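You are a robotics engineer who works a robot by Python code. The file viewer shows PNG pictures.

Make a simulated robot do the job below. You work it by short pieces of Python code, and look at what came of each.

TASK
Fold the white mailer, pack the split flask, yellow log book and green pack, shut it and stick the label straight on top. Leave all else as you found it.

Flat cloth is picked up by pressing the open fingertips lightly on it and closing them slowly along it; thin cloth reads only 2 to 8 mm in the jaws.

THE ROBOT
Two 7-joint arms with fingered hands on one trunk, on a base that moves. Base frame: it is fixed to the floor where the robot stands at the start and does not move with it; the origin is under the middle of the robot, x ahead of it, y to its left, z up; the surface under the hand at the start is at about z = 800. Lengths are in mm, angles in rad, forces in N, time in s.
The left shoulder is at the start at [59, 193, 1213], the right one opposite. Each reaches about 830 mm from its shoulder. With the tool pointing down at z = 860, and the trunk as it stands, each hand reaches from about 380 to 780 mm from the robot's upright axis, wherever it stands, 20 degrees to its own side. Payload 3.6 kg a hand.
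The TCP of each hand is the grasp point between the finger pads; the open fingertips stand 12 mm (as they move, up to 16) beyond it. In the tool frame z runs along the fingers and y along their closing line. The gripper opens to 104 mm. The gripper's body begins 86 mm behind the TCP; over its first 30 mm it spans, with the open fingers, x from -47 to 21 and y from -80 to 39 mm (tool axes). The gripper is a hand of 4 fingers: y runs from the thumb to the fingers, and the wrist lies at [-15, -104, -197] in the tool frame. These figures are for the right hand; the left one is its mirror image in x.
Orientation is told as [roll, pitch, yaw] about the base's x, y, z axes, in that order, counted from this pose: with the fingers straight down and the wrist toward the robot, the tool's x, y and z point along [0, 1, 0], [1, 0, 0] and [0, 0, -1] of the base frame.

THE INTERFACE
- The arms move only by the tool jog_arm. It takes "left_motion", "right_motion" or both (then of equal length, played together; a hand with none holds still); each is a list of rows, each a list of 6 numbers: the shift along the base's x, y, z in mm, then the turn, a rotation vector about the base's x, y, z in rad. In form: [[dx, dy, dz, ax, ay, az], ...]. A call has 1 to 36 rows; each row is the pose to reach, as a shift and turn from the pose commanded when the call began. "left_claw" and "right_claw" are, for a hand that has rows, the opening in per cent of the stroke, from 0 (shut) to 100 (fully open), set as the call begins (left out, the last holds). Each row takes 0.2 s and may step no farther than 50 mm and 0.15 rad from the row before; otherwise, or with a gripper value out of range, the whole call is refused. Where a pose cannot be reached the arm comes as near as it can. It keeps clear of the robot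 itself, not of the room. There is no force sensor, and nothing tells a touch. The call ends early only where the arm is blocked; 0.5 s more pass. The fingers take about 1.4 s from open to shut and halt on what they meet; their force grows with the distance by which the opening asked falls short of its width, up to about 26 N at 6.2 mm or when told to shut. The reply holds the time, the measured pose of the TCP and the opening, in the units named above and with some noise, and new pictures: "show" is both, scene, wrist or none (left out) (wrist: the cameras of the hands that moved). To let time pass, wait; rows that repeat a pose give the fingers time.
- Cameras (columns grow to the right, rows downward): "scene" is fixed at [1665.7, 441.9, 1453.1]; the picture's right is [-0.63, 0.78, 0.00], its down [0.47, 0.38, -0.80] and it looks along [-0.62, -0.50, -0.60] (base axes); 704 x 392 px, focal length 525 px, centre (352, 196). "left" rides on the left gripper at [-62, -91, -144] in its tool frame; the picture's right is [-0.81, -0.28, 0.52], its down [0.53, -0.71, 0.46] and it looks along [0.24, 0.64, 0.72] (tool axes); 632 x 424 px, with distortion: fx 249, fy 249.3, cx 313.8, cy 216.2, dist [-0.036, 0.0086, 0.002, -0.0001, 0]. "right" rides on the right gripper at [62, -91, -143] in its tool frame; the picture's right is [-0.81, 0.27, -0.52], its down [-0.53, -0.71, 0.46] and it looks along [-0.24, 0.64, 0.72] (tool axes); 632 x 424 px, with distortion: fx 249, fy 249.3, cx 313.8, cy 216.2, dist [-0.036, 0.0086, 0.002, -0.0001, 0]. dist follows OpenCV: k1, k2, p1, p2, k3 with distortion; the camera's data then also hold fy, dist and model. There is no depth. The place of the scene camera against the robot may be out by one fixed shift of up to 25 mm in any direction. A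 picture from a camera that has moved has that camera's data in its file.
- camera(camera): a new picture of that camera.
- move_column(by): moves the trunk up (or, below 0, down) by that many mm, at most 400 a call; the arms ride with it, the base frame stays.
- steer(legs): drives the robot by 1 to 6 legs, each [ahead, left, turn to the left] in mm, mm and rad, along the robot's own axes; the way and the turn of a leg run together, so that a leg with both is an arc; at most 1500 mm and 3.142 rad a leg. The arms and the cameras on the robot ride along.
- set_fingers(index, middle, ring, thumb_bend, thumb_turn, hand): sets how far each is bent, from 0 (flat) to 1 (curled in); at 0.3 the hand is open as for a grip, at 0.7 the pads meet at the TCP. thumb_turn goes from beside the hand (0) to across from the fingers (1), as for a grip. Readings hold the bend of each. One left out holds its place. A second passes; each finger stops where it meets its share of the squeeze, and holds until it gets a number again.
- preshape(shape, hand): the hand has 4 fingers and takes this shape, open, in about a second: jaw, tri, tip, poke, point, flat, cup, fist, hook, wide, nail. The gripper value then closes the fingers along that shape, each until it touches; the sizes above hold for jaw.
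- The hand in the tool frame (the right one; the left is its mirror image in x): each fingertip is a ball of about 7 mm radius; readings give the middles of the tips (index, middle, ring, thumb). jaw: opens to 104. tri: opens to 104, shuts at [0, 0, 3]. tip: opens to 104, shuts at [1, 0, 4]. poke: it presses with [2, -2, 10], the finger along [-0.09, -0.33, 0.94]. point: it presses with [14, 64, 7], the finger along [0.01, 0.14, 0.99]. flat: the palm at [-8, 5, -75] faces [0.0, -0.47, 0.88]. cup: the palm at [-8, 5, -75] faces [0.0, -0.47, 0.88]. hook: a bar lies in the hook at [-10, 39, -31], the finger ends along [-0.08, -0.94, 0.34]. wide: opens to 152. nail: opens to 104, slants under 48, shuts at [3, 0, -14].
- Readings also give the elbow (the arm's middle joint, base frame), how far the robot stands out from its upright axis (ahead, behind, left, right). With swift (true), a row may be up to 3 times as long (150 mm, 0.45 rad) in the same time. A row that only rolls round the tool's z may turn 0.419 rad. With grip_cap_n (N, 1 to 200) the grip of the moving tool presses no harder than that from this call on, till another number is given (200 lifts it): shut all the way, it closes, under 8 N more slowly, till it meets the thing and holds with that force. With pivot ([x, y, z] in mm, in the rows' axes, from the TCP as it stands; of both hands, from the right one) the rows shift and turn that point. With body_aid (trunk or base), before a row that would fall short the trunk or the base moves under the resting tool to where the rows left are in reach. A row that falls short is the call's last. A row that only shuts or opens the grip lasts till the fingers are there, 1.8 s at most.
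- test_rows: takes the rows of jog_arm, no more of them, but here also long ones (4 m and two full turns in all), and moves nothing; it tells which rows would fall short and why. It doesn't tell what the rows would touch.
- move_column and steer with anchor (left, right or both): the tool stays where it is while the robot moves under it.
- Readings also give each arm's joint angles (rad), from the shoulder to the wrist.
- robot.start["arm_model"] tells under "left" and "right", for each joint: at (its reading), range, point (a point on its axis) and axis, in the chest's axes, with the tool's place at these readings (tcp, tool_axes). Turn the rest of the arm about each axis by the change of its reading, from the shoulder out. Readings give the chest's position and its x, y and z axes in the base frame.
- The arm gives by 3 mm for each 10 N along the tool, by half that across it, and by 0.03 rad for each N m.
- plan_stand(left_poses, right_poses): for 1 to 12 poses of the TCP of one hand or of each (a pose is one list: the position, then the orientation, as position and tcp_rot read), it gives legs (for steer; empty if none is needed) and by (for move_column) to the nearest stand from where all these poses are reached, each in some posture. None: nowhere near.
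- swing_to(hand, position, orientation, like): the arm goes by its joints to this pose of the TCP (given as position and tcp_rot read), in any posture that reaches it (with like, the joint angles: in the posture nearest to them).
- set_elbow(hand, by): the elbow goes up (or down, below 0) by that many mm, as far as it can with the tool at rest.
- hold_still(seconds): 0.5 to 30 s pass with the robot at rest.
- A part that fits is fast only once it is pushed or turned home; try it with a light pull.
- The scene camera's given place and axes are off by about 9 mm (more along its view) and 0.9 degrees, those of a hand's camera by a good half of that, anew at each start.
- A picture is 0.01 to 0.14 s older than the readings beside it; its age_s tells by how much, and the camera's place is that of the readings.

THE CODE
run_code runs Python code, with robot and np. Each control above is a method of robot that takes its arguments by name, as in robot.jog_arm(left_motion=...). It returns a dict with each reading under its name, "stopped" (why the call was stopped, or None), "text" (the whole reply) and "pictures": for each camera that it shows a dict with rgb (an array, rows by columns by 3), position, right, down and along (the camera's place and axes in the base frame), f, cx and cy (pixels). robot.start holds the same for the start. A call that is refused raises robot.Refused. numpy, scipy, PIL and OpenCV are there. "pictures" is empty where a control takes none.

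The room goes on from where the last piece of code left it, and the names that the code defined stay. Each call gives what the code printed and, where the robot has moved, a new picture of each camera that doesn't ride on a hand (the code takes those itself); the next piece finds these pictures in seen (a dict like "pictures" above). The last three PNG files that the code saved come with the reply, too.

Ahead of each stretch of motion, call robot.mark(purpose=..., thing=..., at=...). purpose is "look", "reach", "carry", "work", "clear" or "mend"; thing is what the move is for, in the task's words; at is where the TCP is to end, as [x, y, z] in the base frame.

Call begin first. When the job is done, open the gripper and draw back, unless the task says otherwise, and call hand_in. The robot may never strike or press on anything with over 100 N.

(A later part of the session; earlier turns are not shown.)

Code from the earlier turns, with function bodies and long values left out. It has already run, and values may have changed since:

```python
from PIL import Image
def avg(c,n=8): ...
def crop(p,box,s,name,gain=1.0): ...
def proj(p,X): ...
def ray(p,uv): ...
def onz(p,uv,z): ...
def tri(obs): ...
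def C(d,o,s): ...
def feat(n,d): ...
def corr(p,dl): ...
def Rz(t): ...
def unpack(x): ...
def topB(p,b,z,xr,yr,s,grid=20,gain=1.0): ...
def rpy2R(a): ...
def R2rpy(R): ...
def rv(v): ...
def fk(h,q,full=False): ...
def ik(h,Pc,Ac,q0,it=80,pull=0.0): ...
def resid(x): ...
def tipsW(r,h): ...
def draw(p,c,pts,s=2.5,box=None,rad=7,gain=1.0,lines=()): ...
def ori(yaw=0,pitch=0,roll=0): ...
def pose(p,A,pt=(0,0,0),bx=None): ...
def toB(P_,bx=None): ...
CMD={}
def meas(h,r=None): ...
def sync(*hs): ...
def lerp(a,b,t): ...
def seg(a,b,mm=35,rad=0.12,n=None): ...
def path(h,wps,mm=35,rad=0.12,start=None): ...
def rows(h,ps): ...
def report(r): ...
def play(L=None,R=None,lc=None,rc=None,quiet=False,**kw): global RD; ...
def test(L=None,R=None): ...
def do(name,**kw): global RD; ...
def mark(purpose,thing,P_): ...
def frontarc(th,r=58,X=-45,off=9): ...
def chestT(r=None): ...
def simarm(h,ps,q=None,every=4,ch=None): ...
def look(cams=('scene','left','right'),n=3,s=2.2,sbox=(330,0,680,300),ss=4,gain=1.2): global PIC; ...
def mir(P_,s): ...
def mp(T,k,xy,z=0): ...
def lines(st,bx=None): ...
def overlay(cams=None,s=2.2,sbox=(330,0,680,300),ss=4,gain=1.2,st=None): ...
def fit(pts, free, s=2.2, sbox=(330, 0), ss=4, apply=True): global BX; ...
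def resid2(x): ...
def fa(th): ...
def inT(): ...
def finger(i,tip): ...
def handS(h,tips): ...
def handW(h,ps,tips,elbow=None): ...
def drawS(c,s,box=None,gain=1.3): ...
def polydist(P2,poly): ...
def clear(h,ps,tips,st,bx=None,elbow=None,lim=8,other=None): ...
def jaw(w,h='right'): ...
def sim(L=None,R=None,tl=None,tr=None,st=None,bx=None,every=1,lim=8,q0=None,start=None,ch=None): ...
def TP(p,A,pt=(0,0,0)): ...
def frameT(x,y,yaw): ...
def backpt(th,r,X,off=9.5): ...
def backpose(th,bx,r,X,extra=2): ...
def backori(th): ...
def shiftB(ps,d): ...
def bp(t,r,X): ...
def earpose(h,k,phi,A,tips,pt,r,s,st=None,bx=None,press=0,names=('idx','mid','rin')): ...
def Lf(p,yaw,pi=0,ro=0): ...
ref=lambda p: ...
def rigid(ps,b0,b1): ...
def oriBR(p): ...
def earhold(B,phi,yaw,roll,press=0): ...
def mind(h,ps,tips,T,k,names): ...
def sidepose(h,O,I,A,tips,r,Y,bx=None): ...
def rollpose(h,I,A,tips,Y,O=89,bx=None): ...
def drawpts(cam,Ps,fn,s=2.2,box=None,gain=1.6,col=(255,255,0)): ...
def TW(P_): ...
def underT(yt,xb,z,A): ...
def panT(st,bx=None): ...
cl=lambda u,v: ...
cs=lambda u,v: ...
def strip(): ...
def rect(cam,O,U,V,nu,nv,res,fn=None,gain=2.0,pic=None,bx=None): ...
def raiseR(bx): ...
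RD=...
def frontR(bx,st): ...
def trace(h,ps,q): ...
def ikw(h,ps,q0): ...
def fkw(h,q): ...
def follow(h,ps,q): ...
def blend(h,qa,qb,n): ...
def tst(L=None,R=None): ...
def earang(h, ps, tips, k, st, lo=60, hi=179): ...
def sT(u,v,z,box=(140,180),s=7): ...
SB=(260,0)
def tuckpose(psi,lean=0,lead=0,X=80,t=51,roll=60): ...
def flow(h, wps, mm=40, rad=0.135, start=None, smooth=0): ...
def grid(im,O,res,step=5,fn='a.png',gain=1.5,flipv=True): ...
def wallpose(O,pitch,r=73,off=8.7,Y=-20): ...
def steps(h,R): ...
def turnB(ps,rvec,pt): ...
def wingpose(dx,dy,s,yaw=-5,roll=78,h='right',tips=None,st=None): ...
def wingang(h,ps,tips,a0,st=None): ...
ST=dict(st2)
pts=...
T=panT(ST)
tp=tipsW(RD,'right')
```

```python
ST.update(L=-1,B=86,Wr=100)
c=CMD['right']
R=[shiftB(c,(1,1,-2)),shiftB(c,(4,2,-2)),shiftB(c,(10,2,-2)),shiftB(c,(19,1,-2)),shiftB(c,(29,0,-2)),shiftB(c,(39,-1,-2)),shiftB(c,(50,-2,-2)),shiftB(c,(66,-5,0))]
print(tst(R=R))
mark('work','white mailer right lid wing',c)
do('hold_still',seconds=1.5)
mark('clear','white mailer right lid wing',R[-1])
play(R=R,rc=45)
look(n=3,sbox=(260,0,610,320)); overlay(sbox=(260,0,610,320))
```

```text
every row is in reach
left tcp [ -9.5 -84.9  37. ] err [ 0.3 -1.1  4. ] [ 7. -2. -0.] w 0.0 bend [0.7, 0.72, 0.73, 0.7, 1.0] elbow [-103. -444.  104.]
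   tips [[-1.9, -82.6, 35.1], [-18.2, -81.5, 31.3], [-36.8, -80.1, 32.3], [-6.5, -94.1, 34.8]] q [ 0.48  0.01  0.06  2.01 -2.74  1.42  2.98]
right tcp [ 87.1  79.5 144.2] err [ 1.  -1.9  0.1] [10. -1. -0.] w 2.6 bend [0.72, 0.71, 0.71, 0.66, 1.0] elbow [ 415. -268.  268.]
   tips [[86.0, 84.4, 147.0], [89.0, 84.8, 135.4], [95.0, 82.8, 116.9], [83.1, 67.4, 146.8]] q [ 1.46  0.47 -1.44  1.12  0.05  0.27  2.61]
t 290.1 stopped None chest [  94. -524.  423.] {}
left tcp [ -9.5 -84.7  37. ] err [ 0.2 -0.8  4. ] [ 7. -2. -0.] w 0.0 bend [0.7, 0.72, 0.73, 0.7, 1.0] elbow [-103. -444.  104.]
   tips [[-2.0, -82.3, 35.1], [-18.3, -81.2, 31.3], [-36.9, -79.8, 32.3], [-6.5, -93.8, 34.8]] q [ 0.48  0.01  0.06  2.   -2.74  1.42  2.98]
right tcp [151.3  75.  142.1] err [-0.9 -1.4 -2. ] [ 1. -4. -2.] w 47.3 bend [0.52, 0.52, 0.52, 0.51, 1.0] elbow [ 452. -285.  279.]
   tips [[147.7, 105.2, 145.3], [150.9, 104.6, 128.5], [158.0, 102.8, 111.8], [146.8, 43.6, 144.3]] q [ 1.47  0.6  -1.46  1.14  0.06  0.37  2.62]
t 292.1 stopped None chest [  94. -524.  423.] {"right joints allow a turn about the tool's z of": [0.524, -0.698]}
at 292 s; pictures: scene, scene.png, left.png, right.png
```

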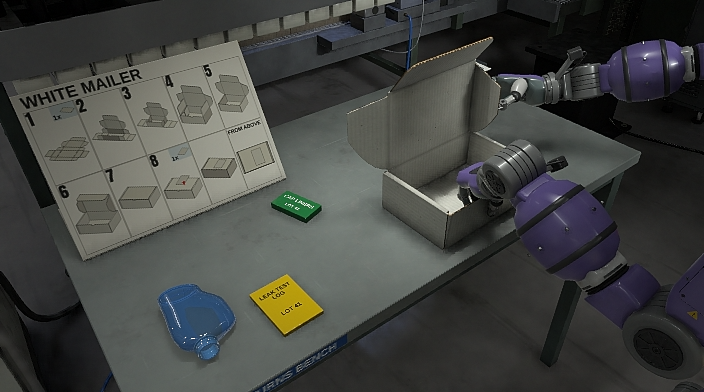

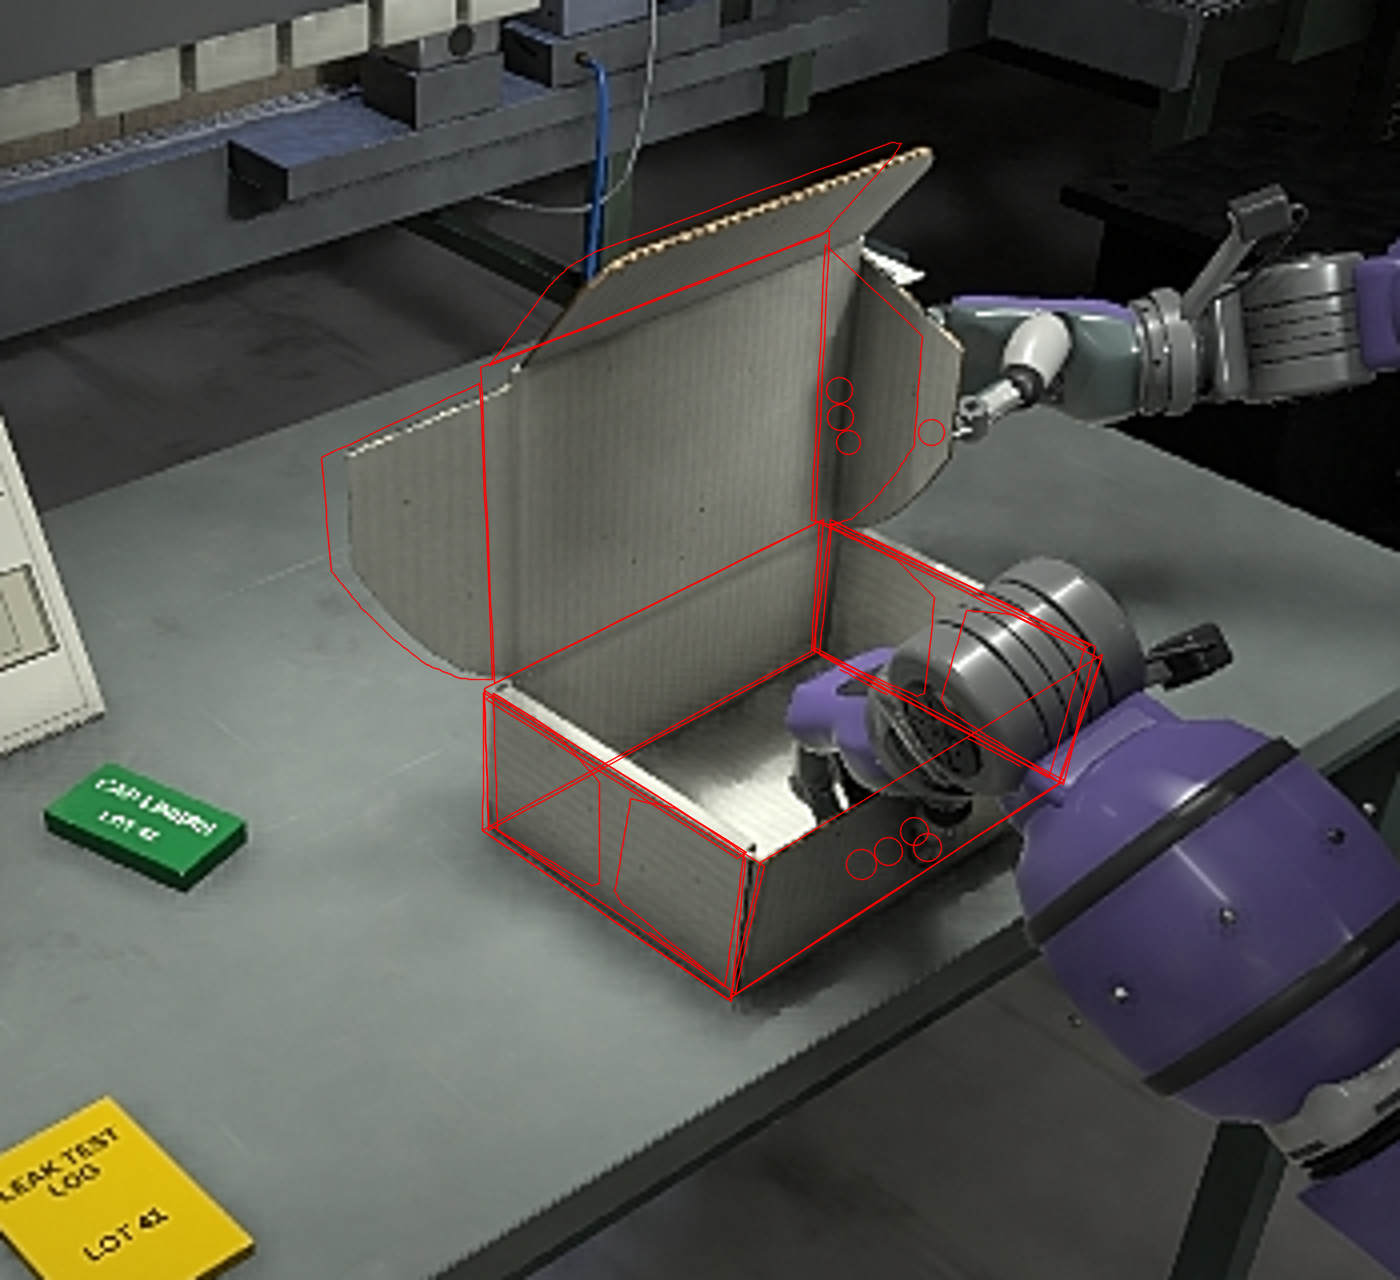

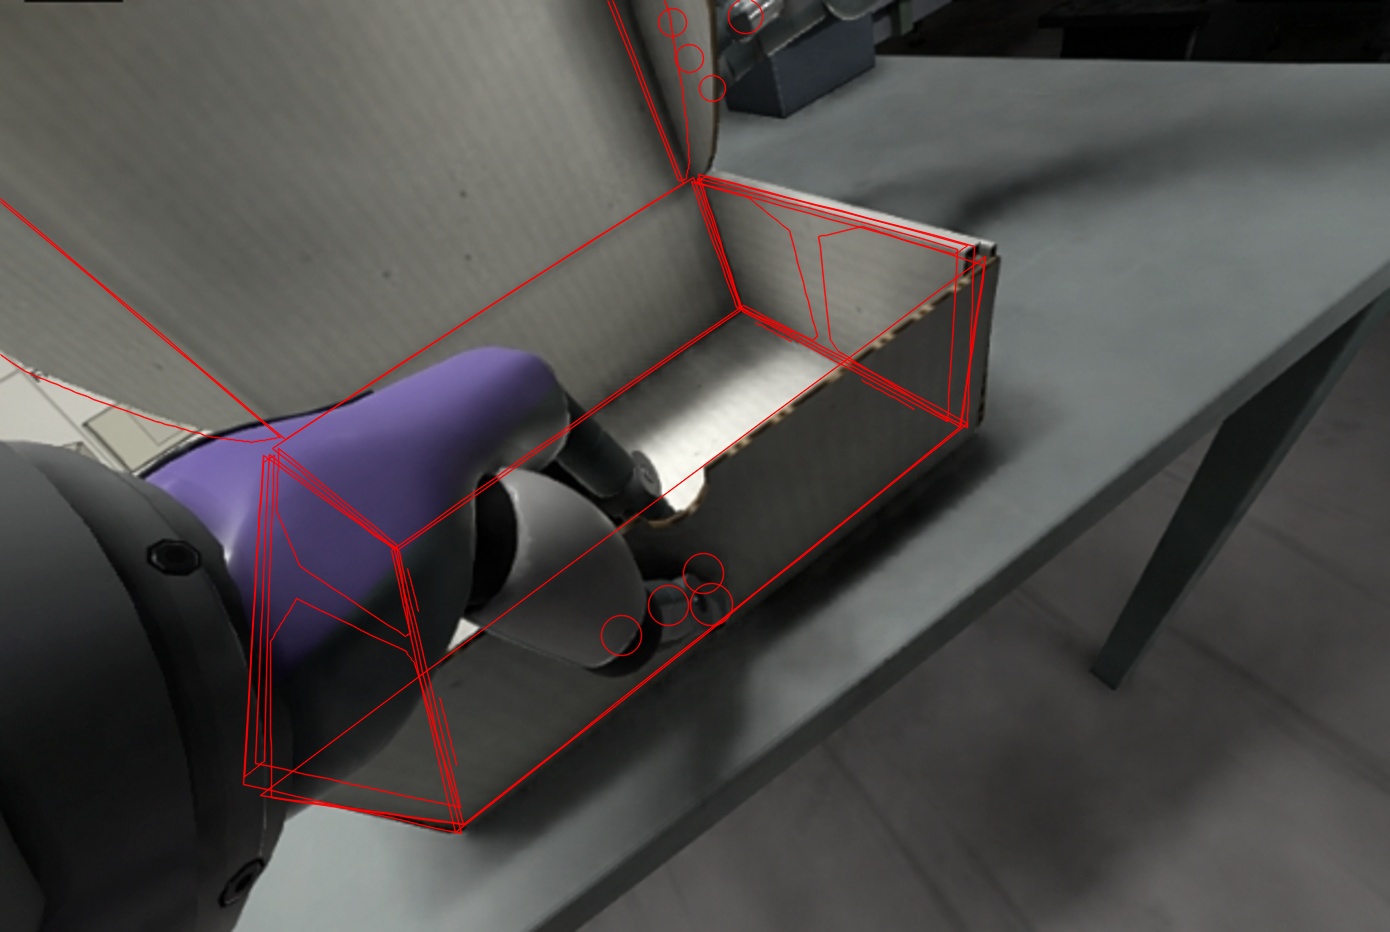

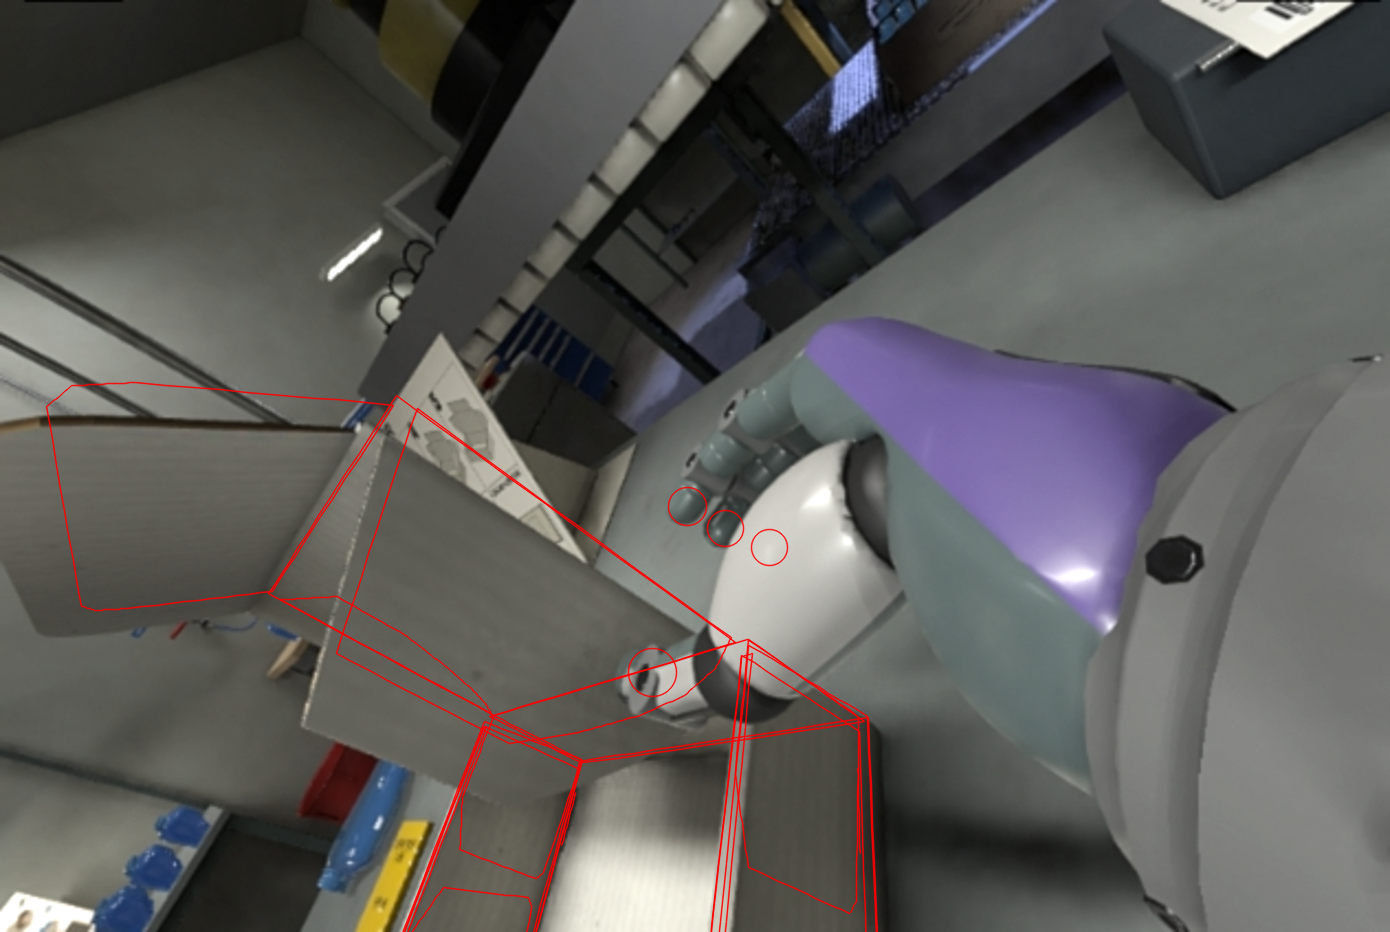

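```python
look(n=8,sbox=(260,0,610,320))
pts=[('scene','L',(-116.5,325),(513,371)),('scene','L',(116.5,325),(861,237)),('scene','Wl',(-189.1,291.9),(346,456)),('scene','Wr',(189.1,291.9),(962,347)),('scene','Wr',(189.1,235.4),(950,458)),('scene','base',(-126.3,-82),(733,995)),('scene','base',(-126.3,82),(488,828)),
('left','Or',(210,-83),(994,245)),('left','base',(126.3,-82),(979,425)),('left','base',(-126.3,-82),(461,829)),('left','L',(116.5,165),(694,181)),
('right','Wr',(189.1,291.9),(305,724)),('right','Wr',(116.5,318),(383,436)),('right','L',(116.5,325),(362,424)),('right','L',(-116.5,325),(254,608)),('right','base',(126.3,82),(876,722))]
fit(pts,['x','y','yaw','B','L','Wr'],sbox=SB); inT()
overlay(('left',),sbox=(260,0,610,320))
crop(PIC['left'],(260,0,380,110),10,'a.png',1.6)
T=panT(ST)
for p in ((132,170),(148,180),(163,196),(177,215),(189.1,235.4)): print(toB(mp(T,'Wr',p,-2.4)).round(1))
```

```text
{'x': 3.6, 'y': -2.3, 'yaw': -1.0, 'B': 91.8, 'L': -4.6, 'Wr': 97.4} res [0.9 1.4 1.1 0.3 0.5 0.8 0.7 1.3 0.4 0.4 4.3 2.5 4.  2.9 2.4 2. ]
box in table frame [-122.8   19.3    0. ] 1.8
[115.6  64.2  90. ]
[113.6  48.8 100.7]
[111.7  34.8 117.5]
[109.9  21.8 137.1]
[108.3  10.9 158.1]
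at 292 s; pictures: right.png, left.png, a.png
```

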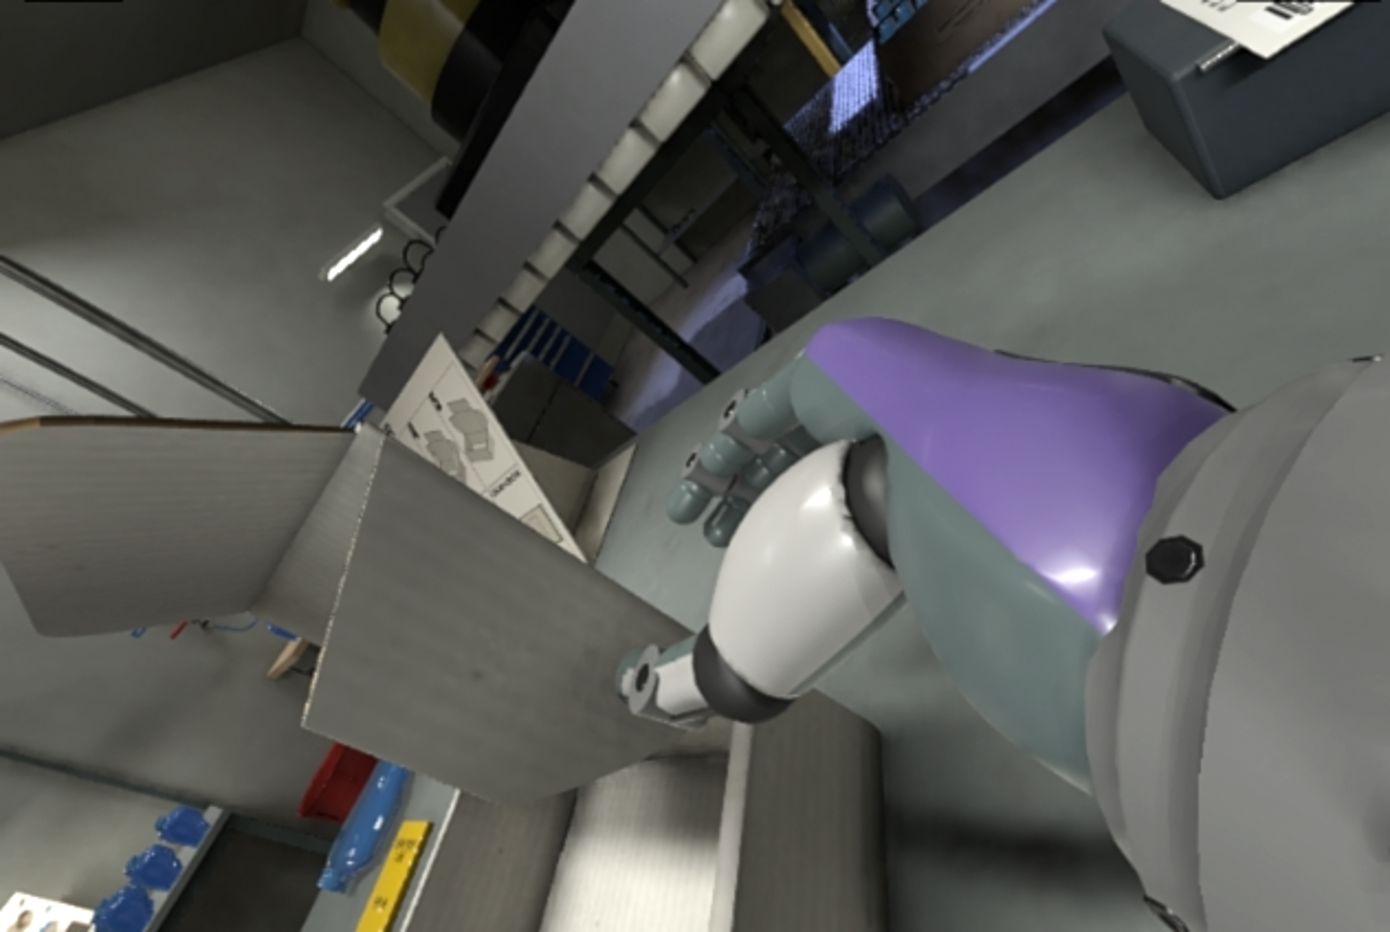

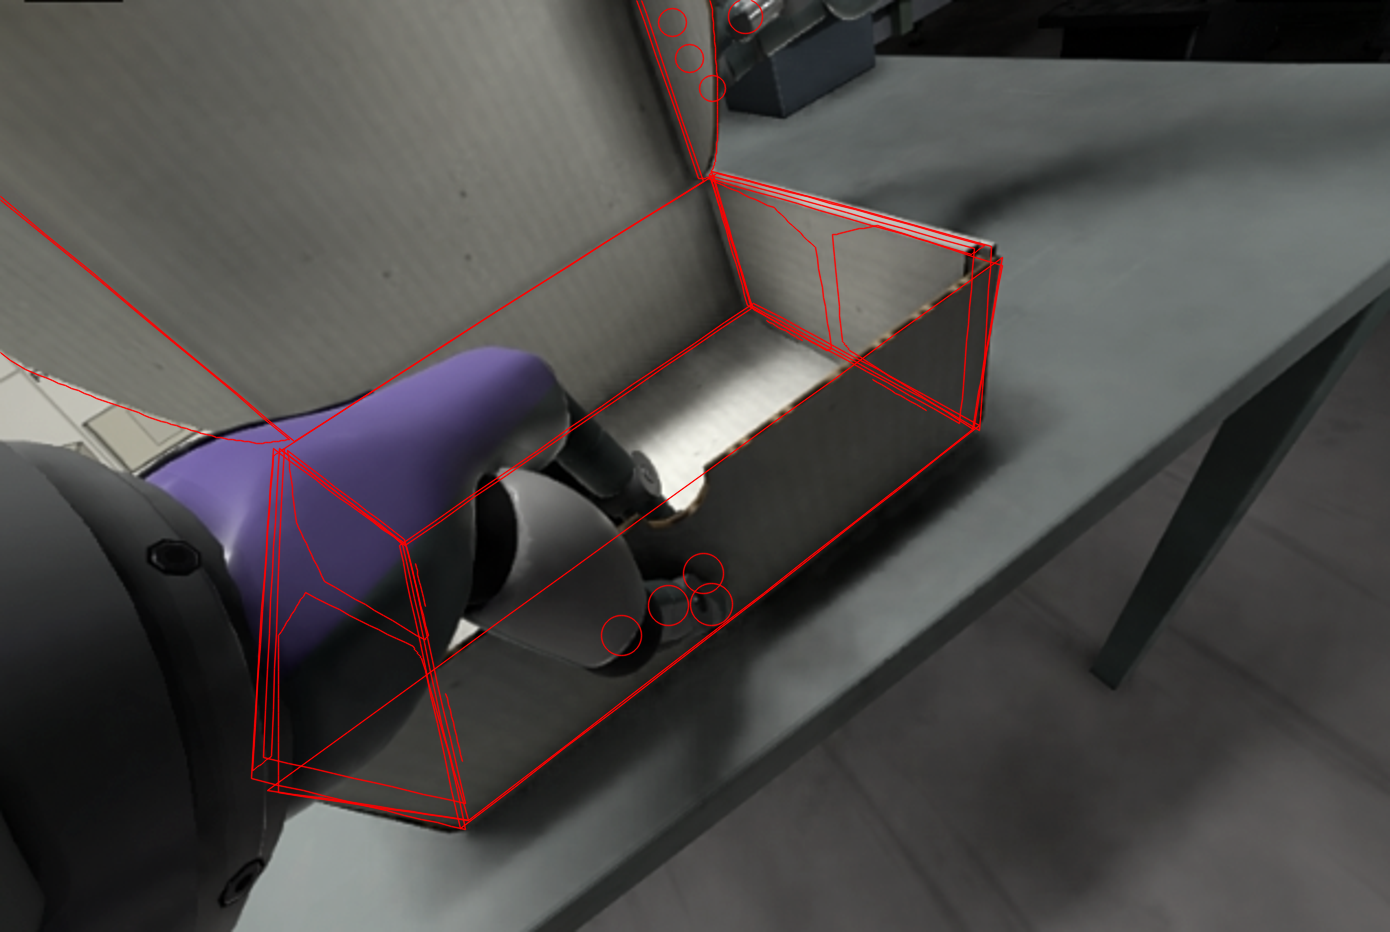

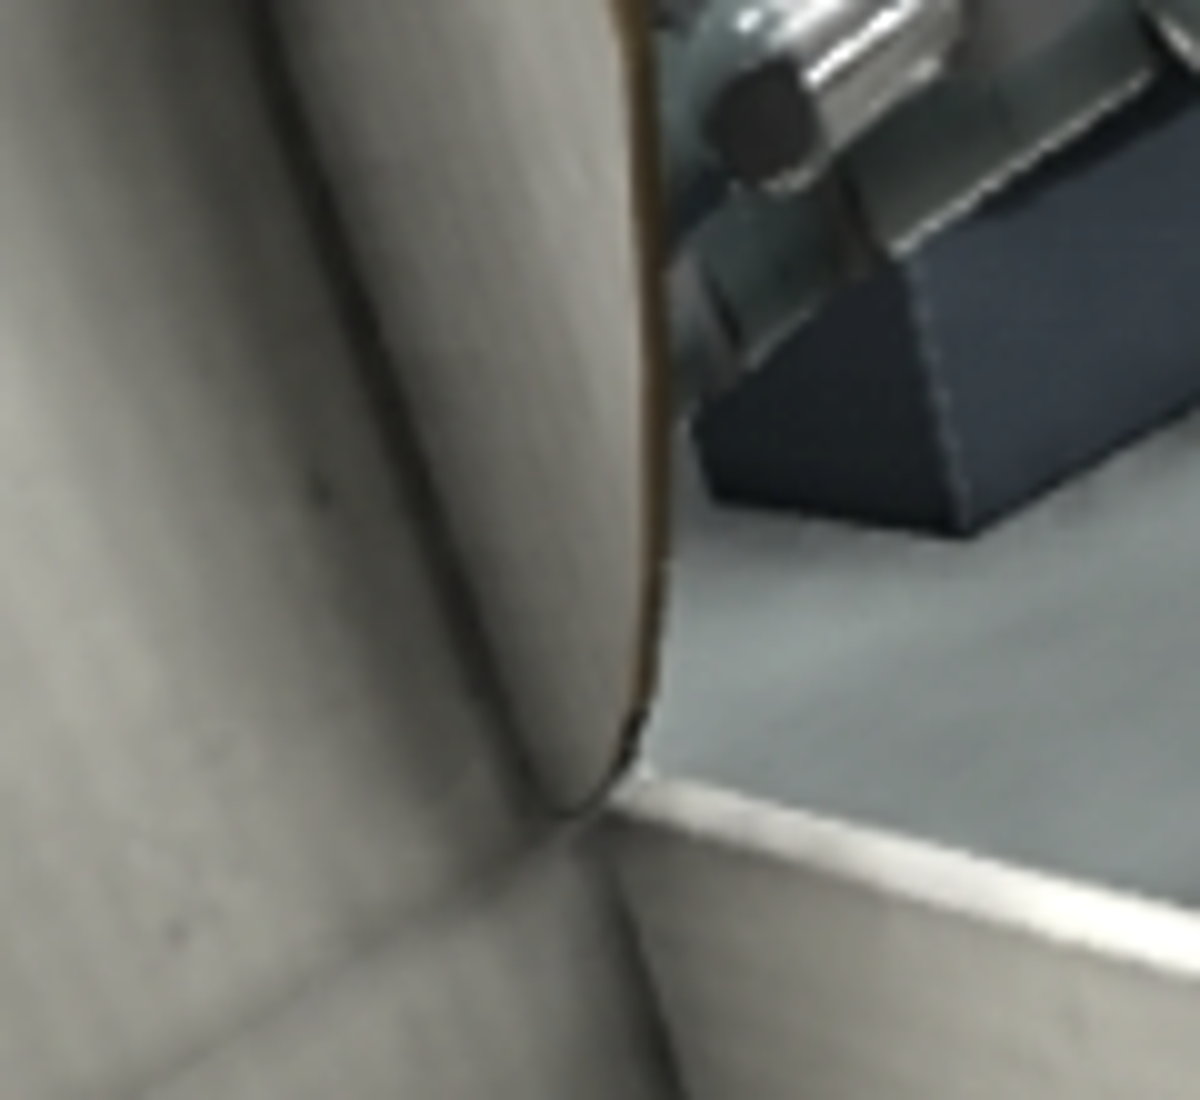

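```python
ST.update(B=90,L=-3)
tl=jaw(41,'left'); tm=tl[:2].mean(0)
A=ori(-88,5,0); c=CMD['left']
Am=lerp(c,pose((0,0,0),A),0.2)[1]; Am2=lerp(c,pose((0,0,0),A),0.6)[1]
L=[shiftB(c,(0,0,4)),shiftB(c,(0,0,9))]
L+=flow('left',[shiftB(c,(0,2,32)),(shiftB(c,(-10,4,72))[0],Am),(pose((-85,-50,120),np.eye(3))[0],Am2),pose((-123.5,-2,106),A,tm)],start=L[-1],mm=35,rad=0.135)
park=TP((420,-215,175),ori(20,5,0))
cr=CMD['right']; Ar=lerp(cr,park,0.2)[1]
R=flow('right',[(shiftB(cr,(60,-25,12))[0],Ar),park],mm=38,rad=0.135)
print(len(L),len(R),steps('left',L),steps('right',R))
n=max(len(L),len(R)); print(tst(L+[L[-1]]*(n-len(L)),R+[R[-1]]*(n-len(R))))
q=sim(L,R,tl=lambda i:jaw([2,14,28,41][min(i,3)],'left'),lim=8); print(q)
q2=trace('right',R,np.array(RD['right_joint angles']))
```

```text
12 14 [30.41  0.14] [37.94  0.14]
right hand would fall short: row 9, 10, 11, 12, 13, 14 (row 9: joint 3, 7 at its end (1 is at the shoulder); short by 39.0 mm and 0.105 rad; another posture of the arm reaches the last pose; with body_aid the robot looks for a place from which the rows are in reach)
0  L q4=2.0 q6=1.4 {F: th5:-3o} R q4=1.2 q6=0.4 {}
1  L q4=2.0 q6=1.4 {F: th5:2o} R q4=1.3 q6=0.3 {}
2  L q4=2.1 q6=1.5 {F: th5:3o} R q4=1.4 q6=0.3 {}
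3  L q4=2.0 q6=1.6 {F: th5:6o} R q4=1.6 q6=0.3 {}
4  L q4=2.0 q6=1.7 {F: th6:6o} R q4=1.7 q6=0.3 {}
5  L q4=1.9 q6=1.7 {F: th6:7i} R q4=1.8 q6=0.3 {}
6  L q4=1.8 q6=1.7 {} R q4=1.8 q6=0.3 {}
7  L q4=1.7 q6=1.8 {} R IK4 q4=1.9 q6=0.3 {}
8  L q4=1.6 q6=1.8 {} R IK12 q4=1.9 q6=0.5 {}
9  L q4=1.4 q6=1.8 {} R q4=2.0 q6=0.3 {}
10  L q4=1.3 q6=1.9 {} R q4=2.1 q6=0.3 {}
11  L q4=1.1 q6=1.9 {} R q4=2.1 q6=0.3 {}
12  L q4=1.1 q6=1.9 {} R q4=2.2 q6=0.3 {}
13  L q4=1.1 q6=1.9 {} R q4=2.2 q6=0.3 {}
{'left': array([ 1.2 ,  0.45, -0.03,  1.08, -2.01,  1.88,  1.7 ]), 'right': array([ 1.1 ,  2.12, -1.25,  2.17, -0.79,  0.29,  2.3 ])}
0 [ 1.57  0.7  -1.58  1.23 -0.    0.35  2.67] 0 [ 479. -279.  309.]
1 [ 1.69  0.79 -1.71  1.32 -0.07  0.33  2.71] 0 [ 501. -286.  339.]
2 [ 1.78  0.89 -1.81  1.45 -0.14  0.3   2.72] 0 [ 525. -304.  362.]
3 [ 1.88  1.   -1.92  1.57 -0.22  0.27  2.74] 0 [ 546. -326.  384.]
4 [ 2.02  1.09 -2.06  1.67 -0.31  0.26  2.77] 0 [ 563. -349.  405.]
5 [ 2.18  1.17 -2.23  1.76 -0.43  0.25  2.81] 0 [ 576. -374.  424.]
6 [ 2.39  1.25 -2.44  1.85 -0.58  0.26  2.87] 0 [ 587. -402.  439.]
7 [ 2.53  1.36 -2.54  1.9  -0.82  0.33  2.97] 4 [ 597. -437.  435.]
8 [ 2.61  1.52 -2.54  1.92 -1.    0.47  2.97] 12 [ 605. -477.  414.]
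9 [ 0.5   1.78 -0.51  2.04 -1.02  0.35  2.97] 0 [ 602. -497.  466.]
10 [ 0.68  1.89 -0.75  2.09 -0.87  0.29  2.75] 0 [ 595. -518.  496.]
11 [ 0.83  1.97 -0.94  2.12 -0.82  0.28  2.58] 0 [ 588. -543.  513.]
12 [ 0.97  2.05 -1.11  2.15 -0.8   0.28  2.44] 0 [ 580. -570.  523.]
13 [ 1.1   2.12 -1.25  2.17 -0.79  0.29  2.3 ] 0 [ 571. -598.  528.]
at 292 s; pictures: scene
```

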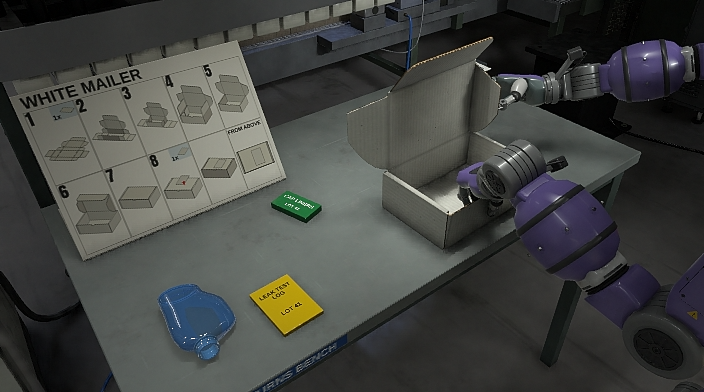

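```python
cr=CMD['right']
R=flow('right',[shiftB(cr,(60,-18,8)),shiftB(cr,(105,-75,30))],mm=30)
n=len(L); t=tst(L,R+[R[-1]]*(n-len(R))); print(t)
if t.startswith('every'):
    mark('reach','white mailer left wall',L[-1])
    play(L,R,lc=40)
    look(('left','scene'),n=8,sbox=(260,0,610,320)); overlay(('left','scene'),sbox=(260,0,610,320))
    rect('left',(-140,-80,100),(1,0,0),(0,0,-1),35,35,20,'a.png',1.3)
```

```text
every row is in reach
left tcp [-151.6   -9.1  110.6] err [-0.3 -3.7  0.7] [-1. -3.  0.] w 41.9 bend [0.54, 0.54, 0.54, 0.54, 1.0] elbow [-241. -280.  241.]
   tips [[-123.5, -14.0, 109.0], [-123.9, 3.2, 109.3], [-124.7, 20.4, 112.7], [-180.7, -10.7, 105.3]] q [ 1.2   0.54 -0.19  1.1  -1.84  1.79  1.75]
right tcp [251.3   5.2 173. ] err [-0.8 -1.1 -1.1] [ 3. -3. -2.] w 47.3 bend [0.52, 0.52, 0.52, 0.52, 1.0] elbow [ 544. -352.  311.]
   tips [[247.2, 35.4, 176.2], [251.6, 34.9, 158.3], [257.5, 33.2, 142.8], [247.4, -26.2, 175.2]] q [ 1.43  1.01 -1.45  1.5   0.09  0.42  2.62]
t 295.6 stopped None chest [ 100. -519.  422.] {"left joints allow a turn about the tool's z of": [1.047, -1.396], "right joints allow a turn about the tool's z of": [0.524, -1.222]}
at 296 s; pictures: scene, left.png, scene.png, a.png
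```

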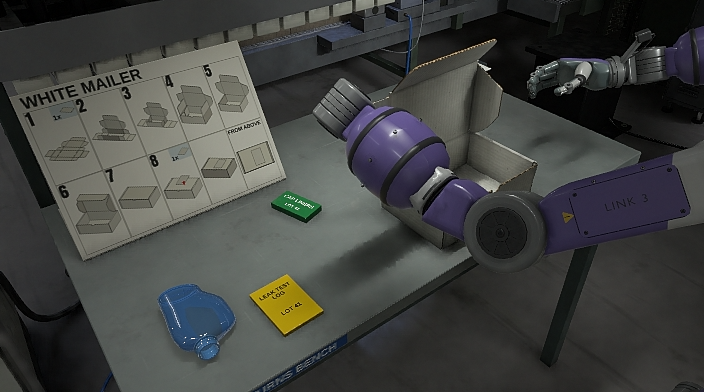

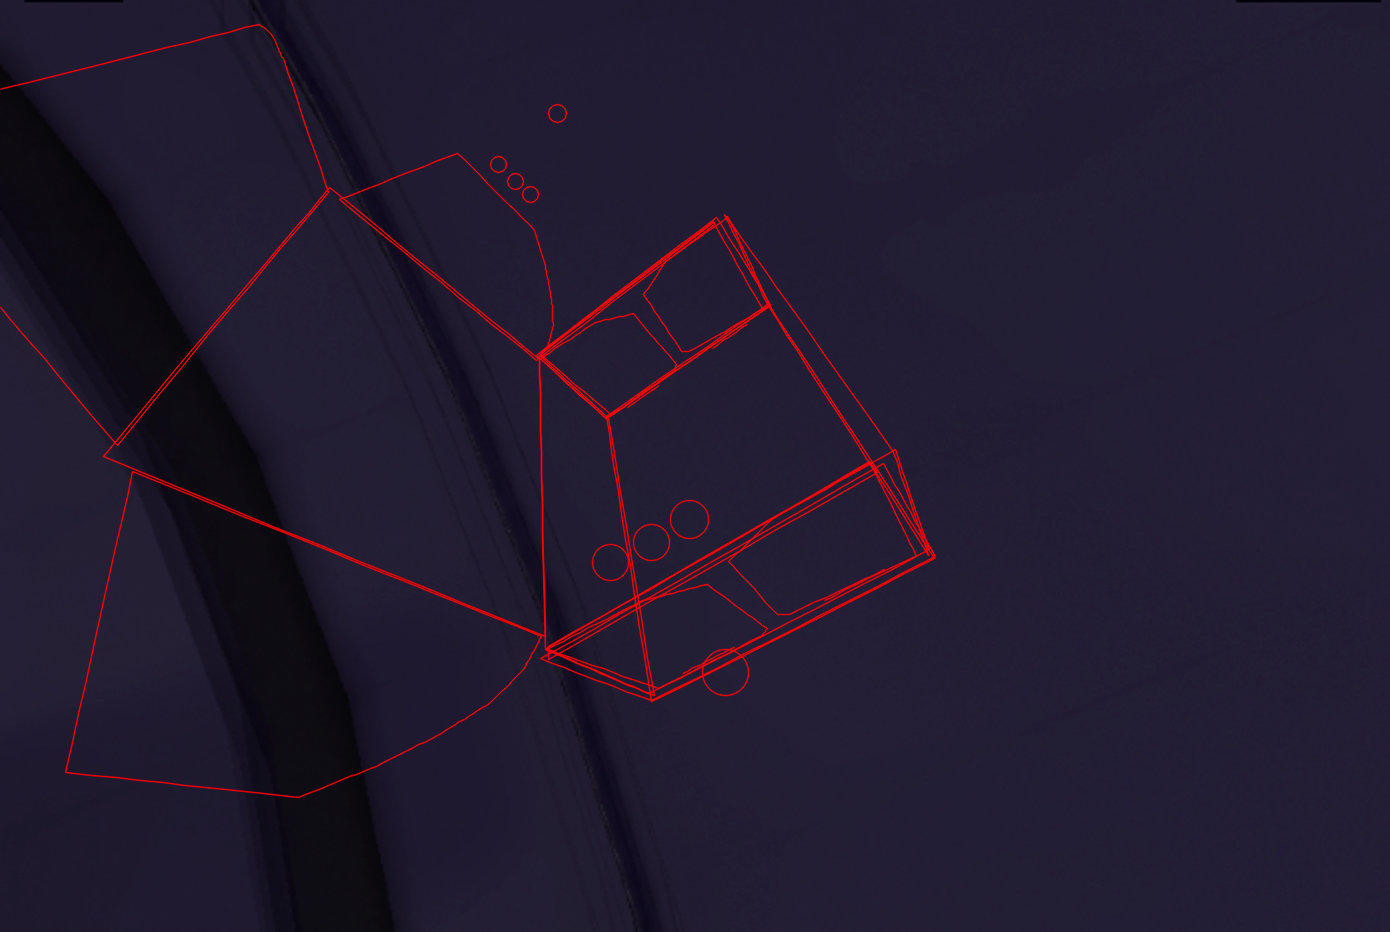

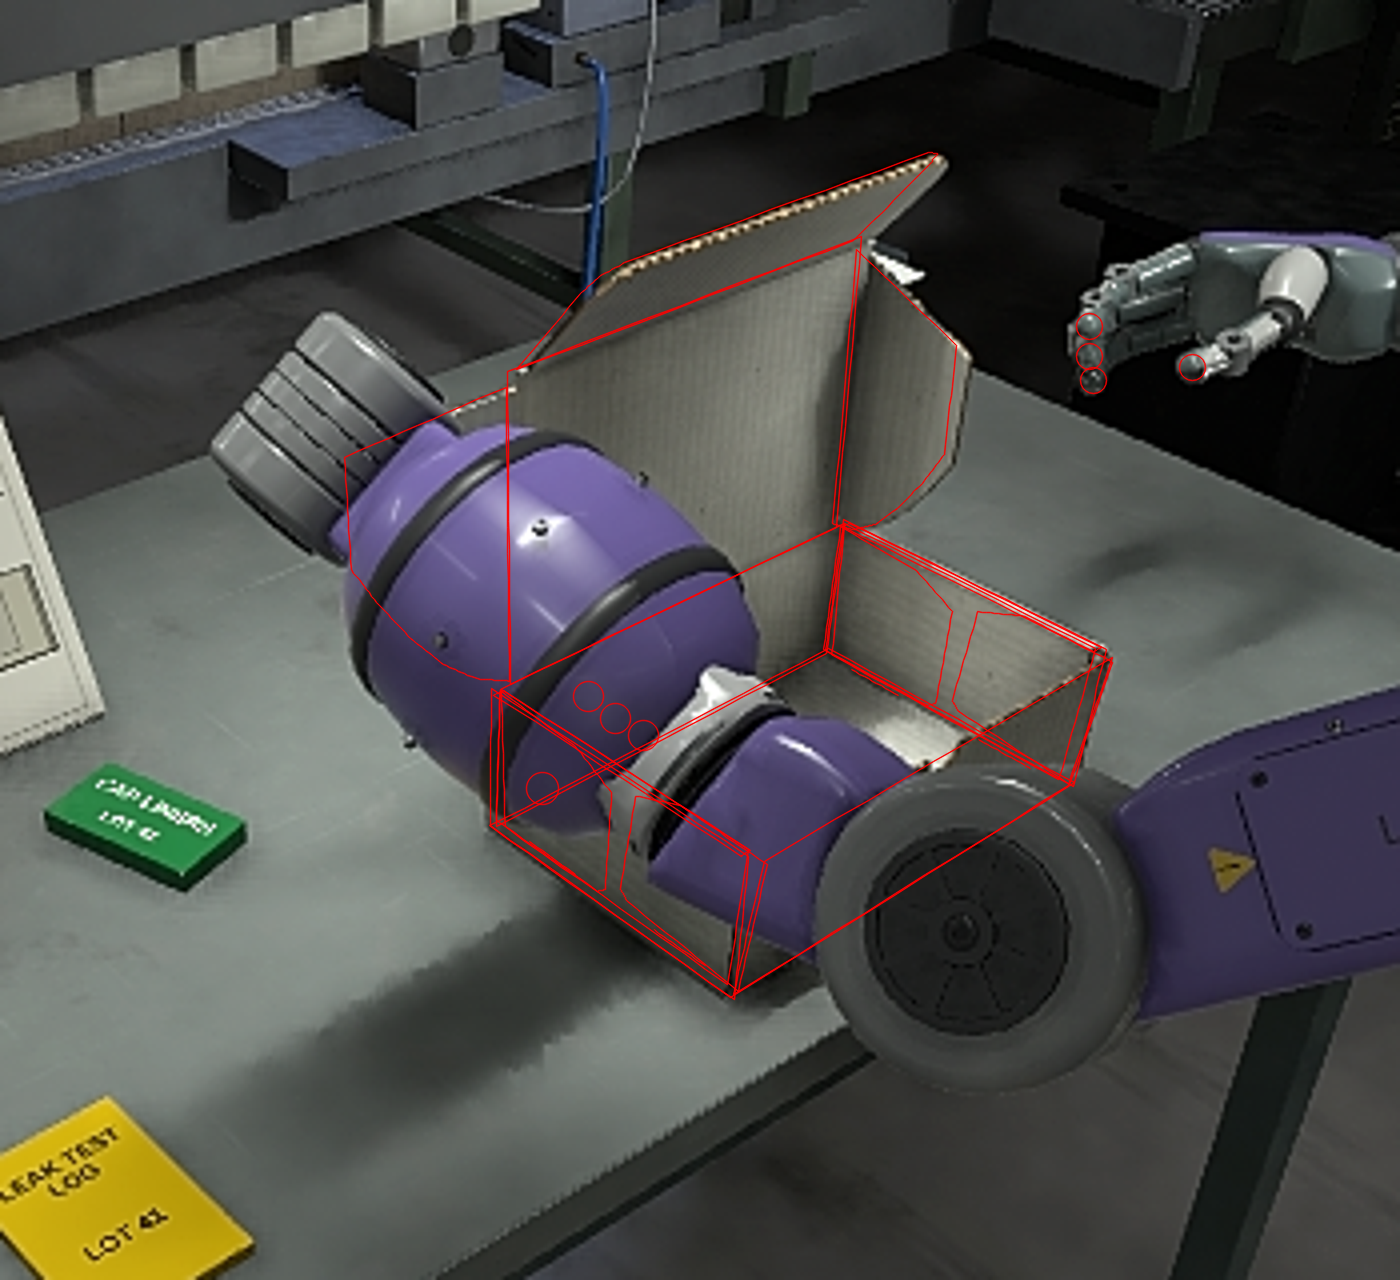

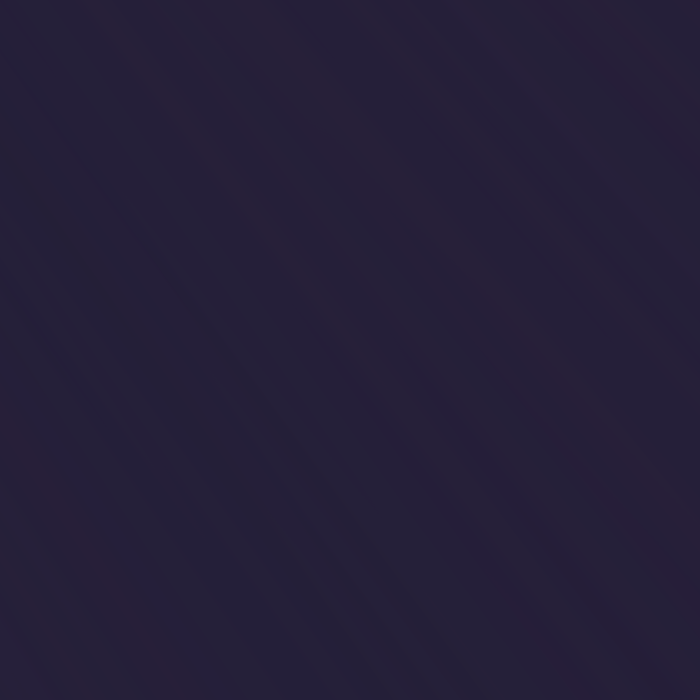

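```python
PB=avg('right',10)
PIC={'right':PB}; overlay(('right',))
Image.open('right.png').save('b.png')
A=ori(-88,5,0); tm=np.array(RD['left_fingertips'])[:2].mean(0)
L=path('left',[pose((-123.5,0,94),A,tm),pose((-124.5,0,83),A,tm)+(5.6,)])
mark('work','white mailer left wall',L[-1])
play(L)
PA=avg('right',10)
ims=[rect('right',(-119.3,-95,100),(0,1,0),(0,0,-1),190,110,6,None,pic=p) for p in (PB,PA)]
Image.fromarray((np.vstack(ims)*1.6).clip(0,255).astype(np.uint8)).save('a.png')
```

```text
left tcp [-150.5   -4.9   94.1] err [ 1.9 -1.2  9.6] [  9. -22.  -2.] w 42.3 bend [0.54, 0.55, 0.54, 0.54, 1.0] elbow [-239. -279.  238.]
   tips [[-122.1, -9.8, 94.1], [-124.0, 7.1, 95.2], [-123.6, 24.6, 97.0], [-179.5, -6.3, 88.2]] q [ 1.19  0.53 -0.2   1.04 -1.84  1.76  1.69]
right tcp [251.5   3.4 174.8] err [-0.6 -2.9  0.7] [ 3. -3. -2.] w 47.3 bend [0.52, 0.52, 0.52, 0.52, 1.0] elbow [ 544. -352.  311.]
   tips [[247.4, 33.6, 178.0], [251.8, 33.1, 160.1], [257.7, 31.4, 144.6], [247.6, -28.0, 177.0]] q [ 1.43  1.   -1.45  1.5   0.09  0.42  2.62]
t 296.7 stopped None chest [ 100. -521.  421.] {"left joints allow a turn about the tool's z of": [0.698, -1.396]}
at 297 s; pictures: scene, right.png, b.png, a.png
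```

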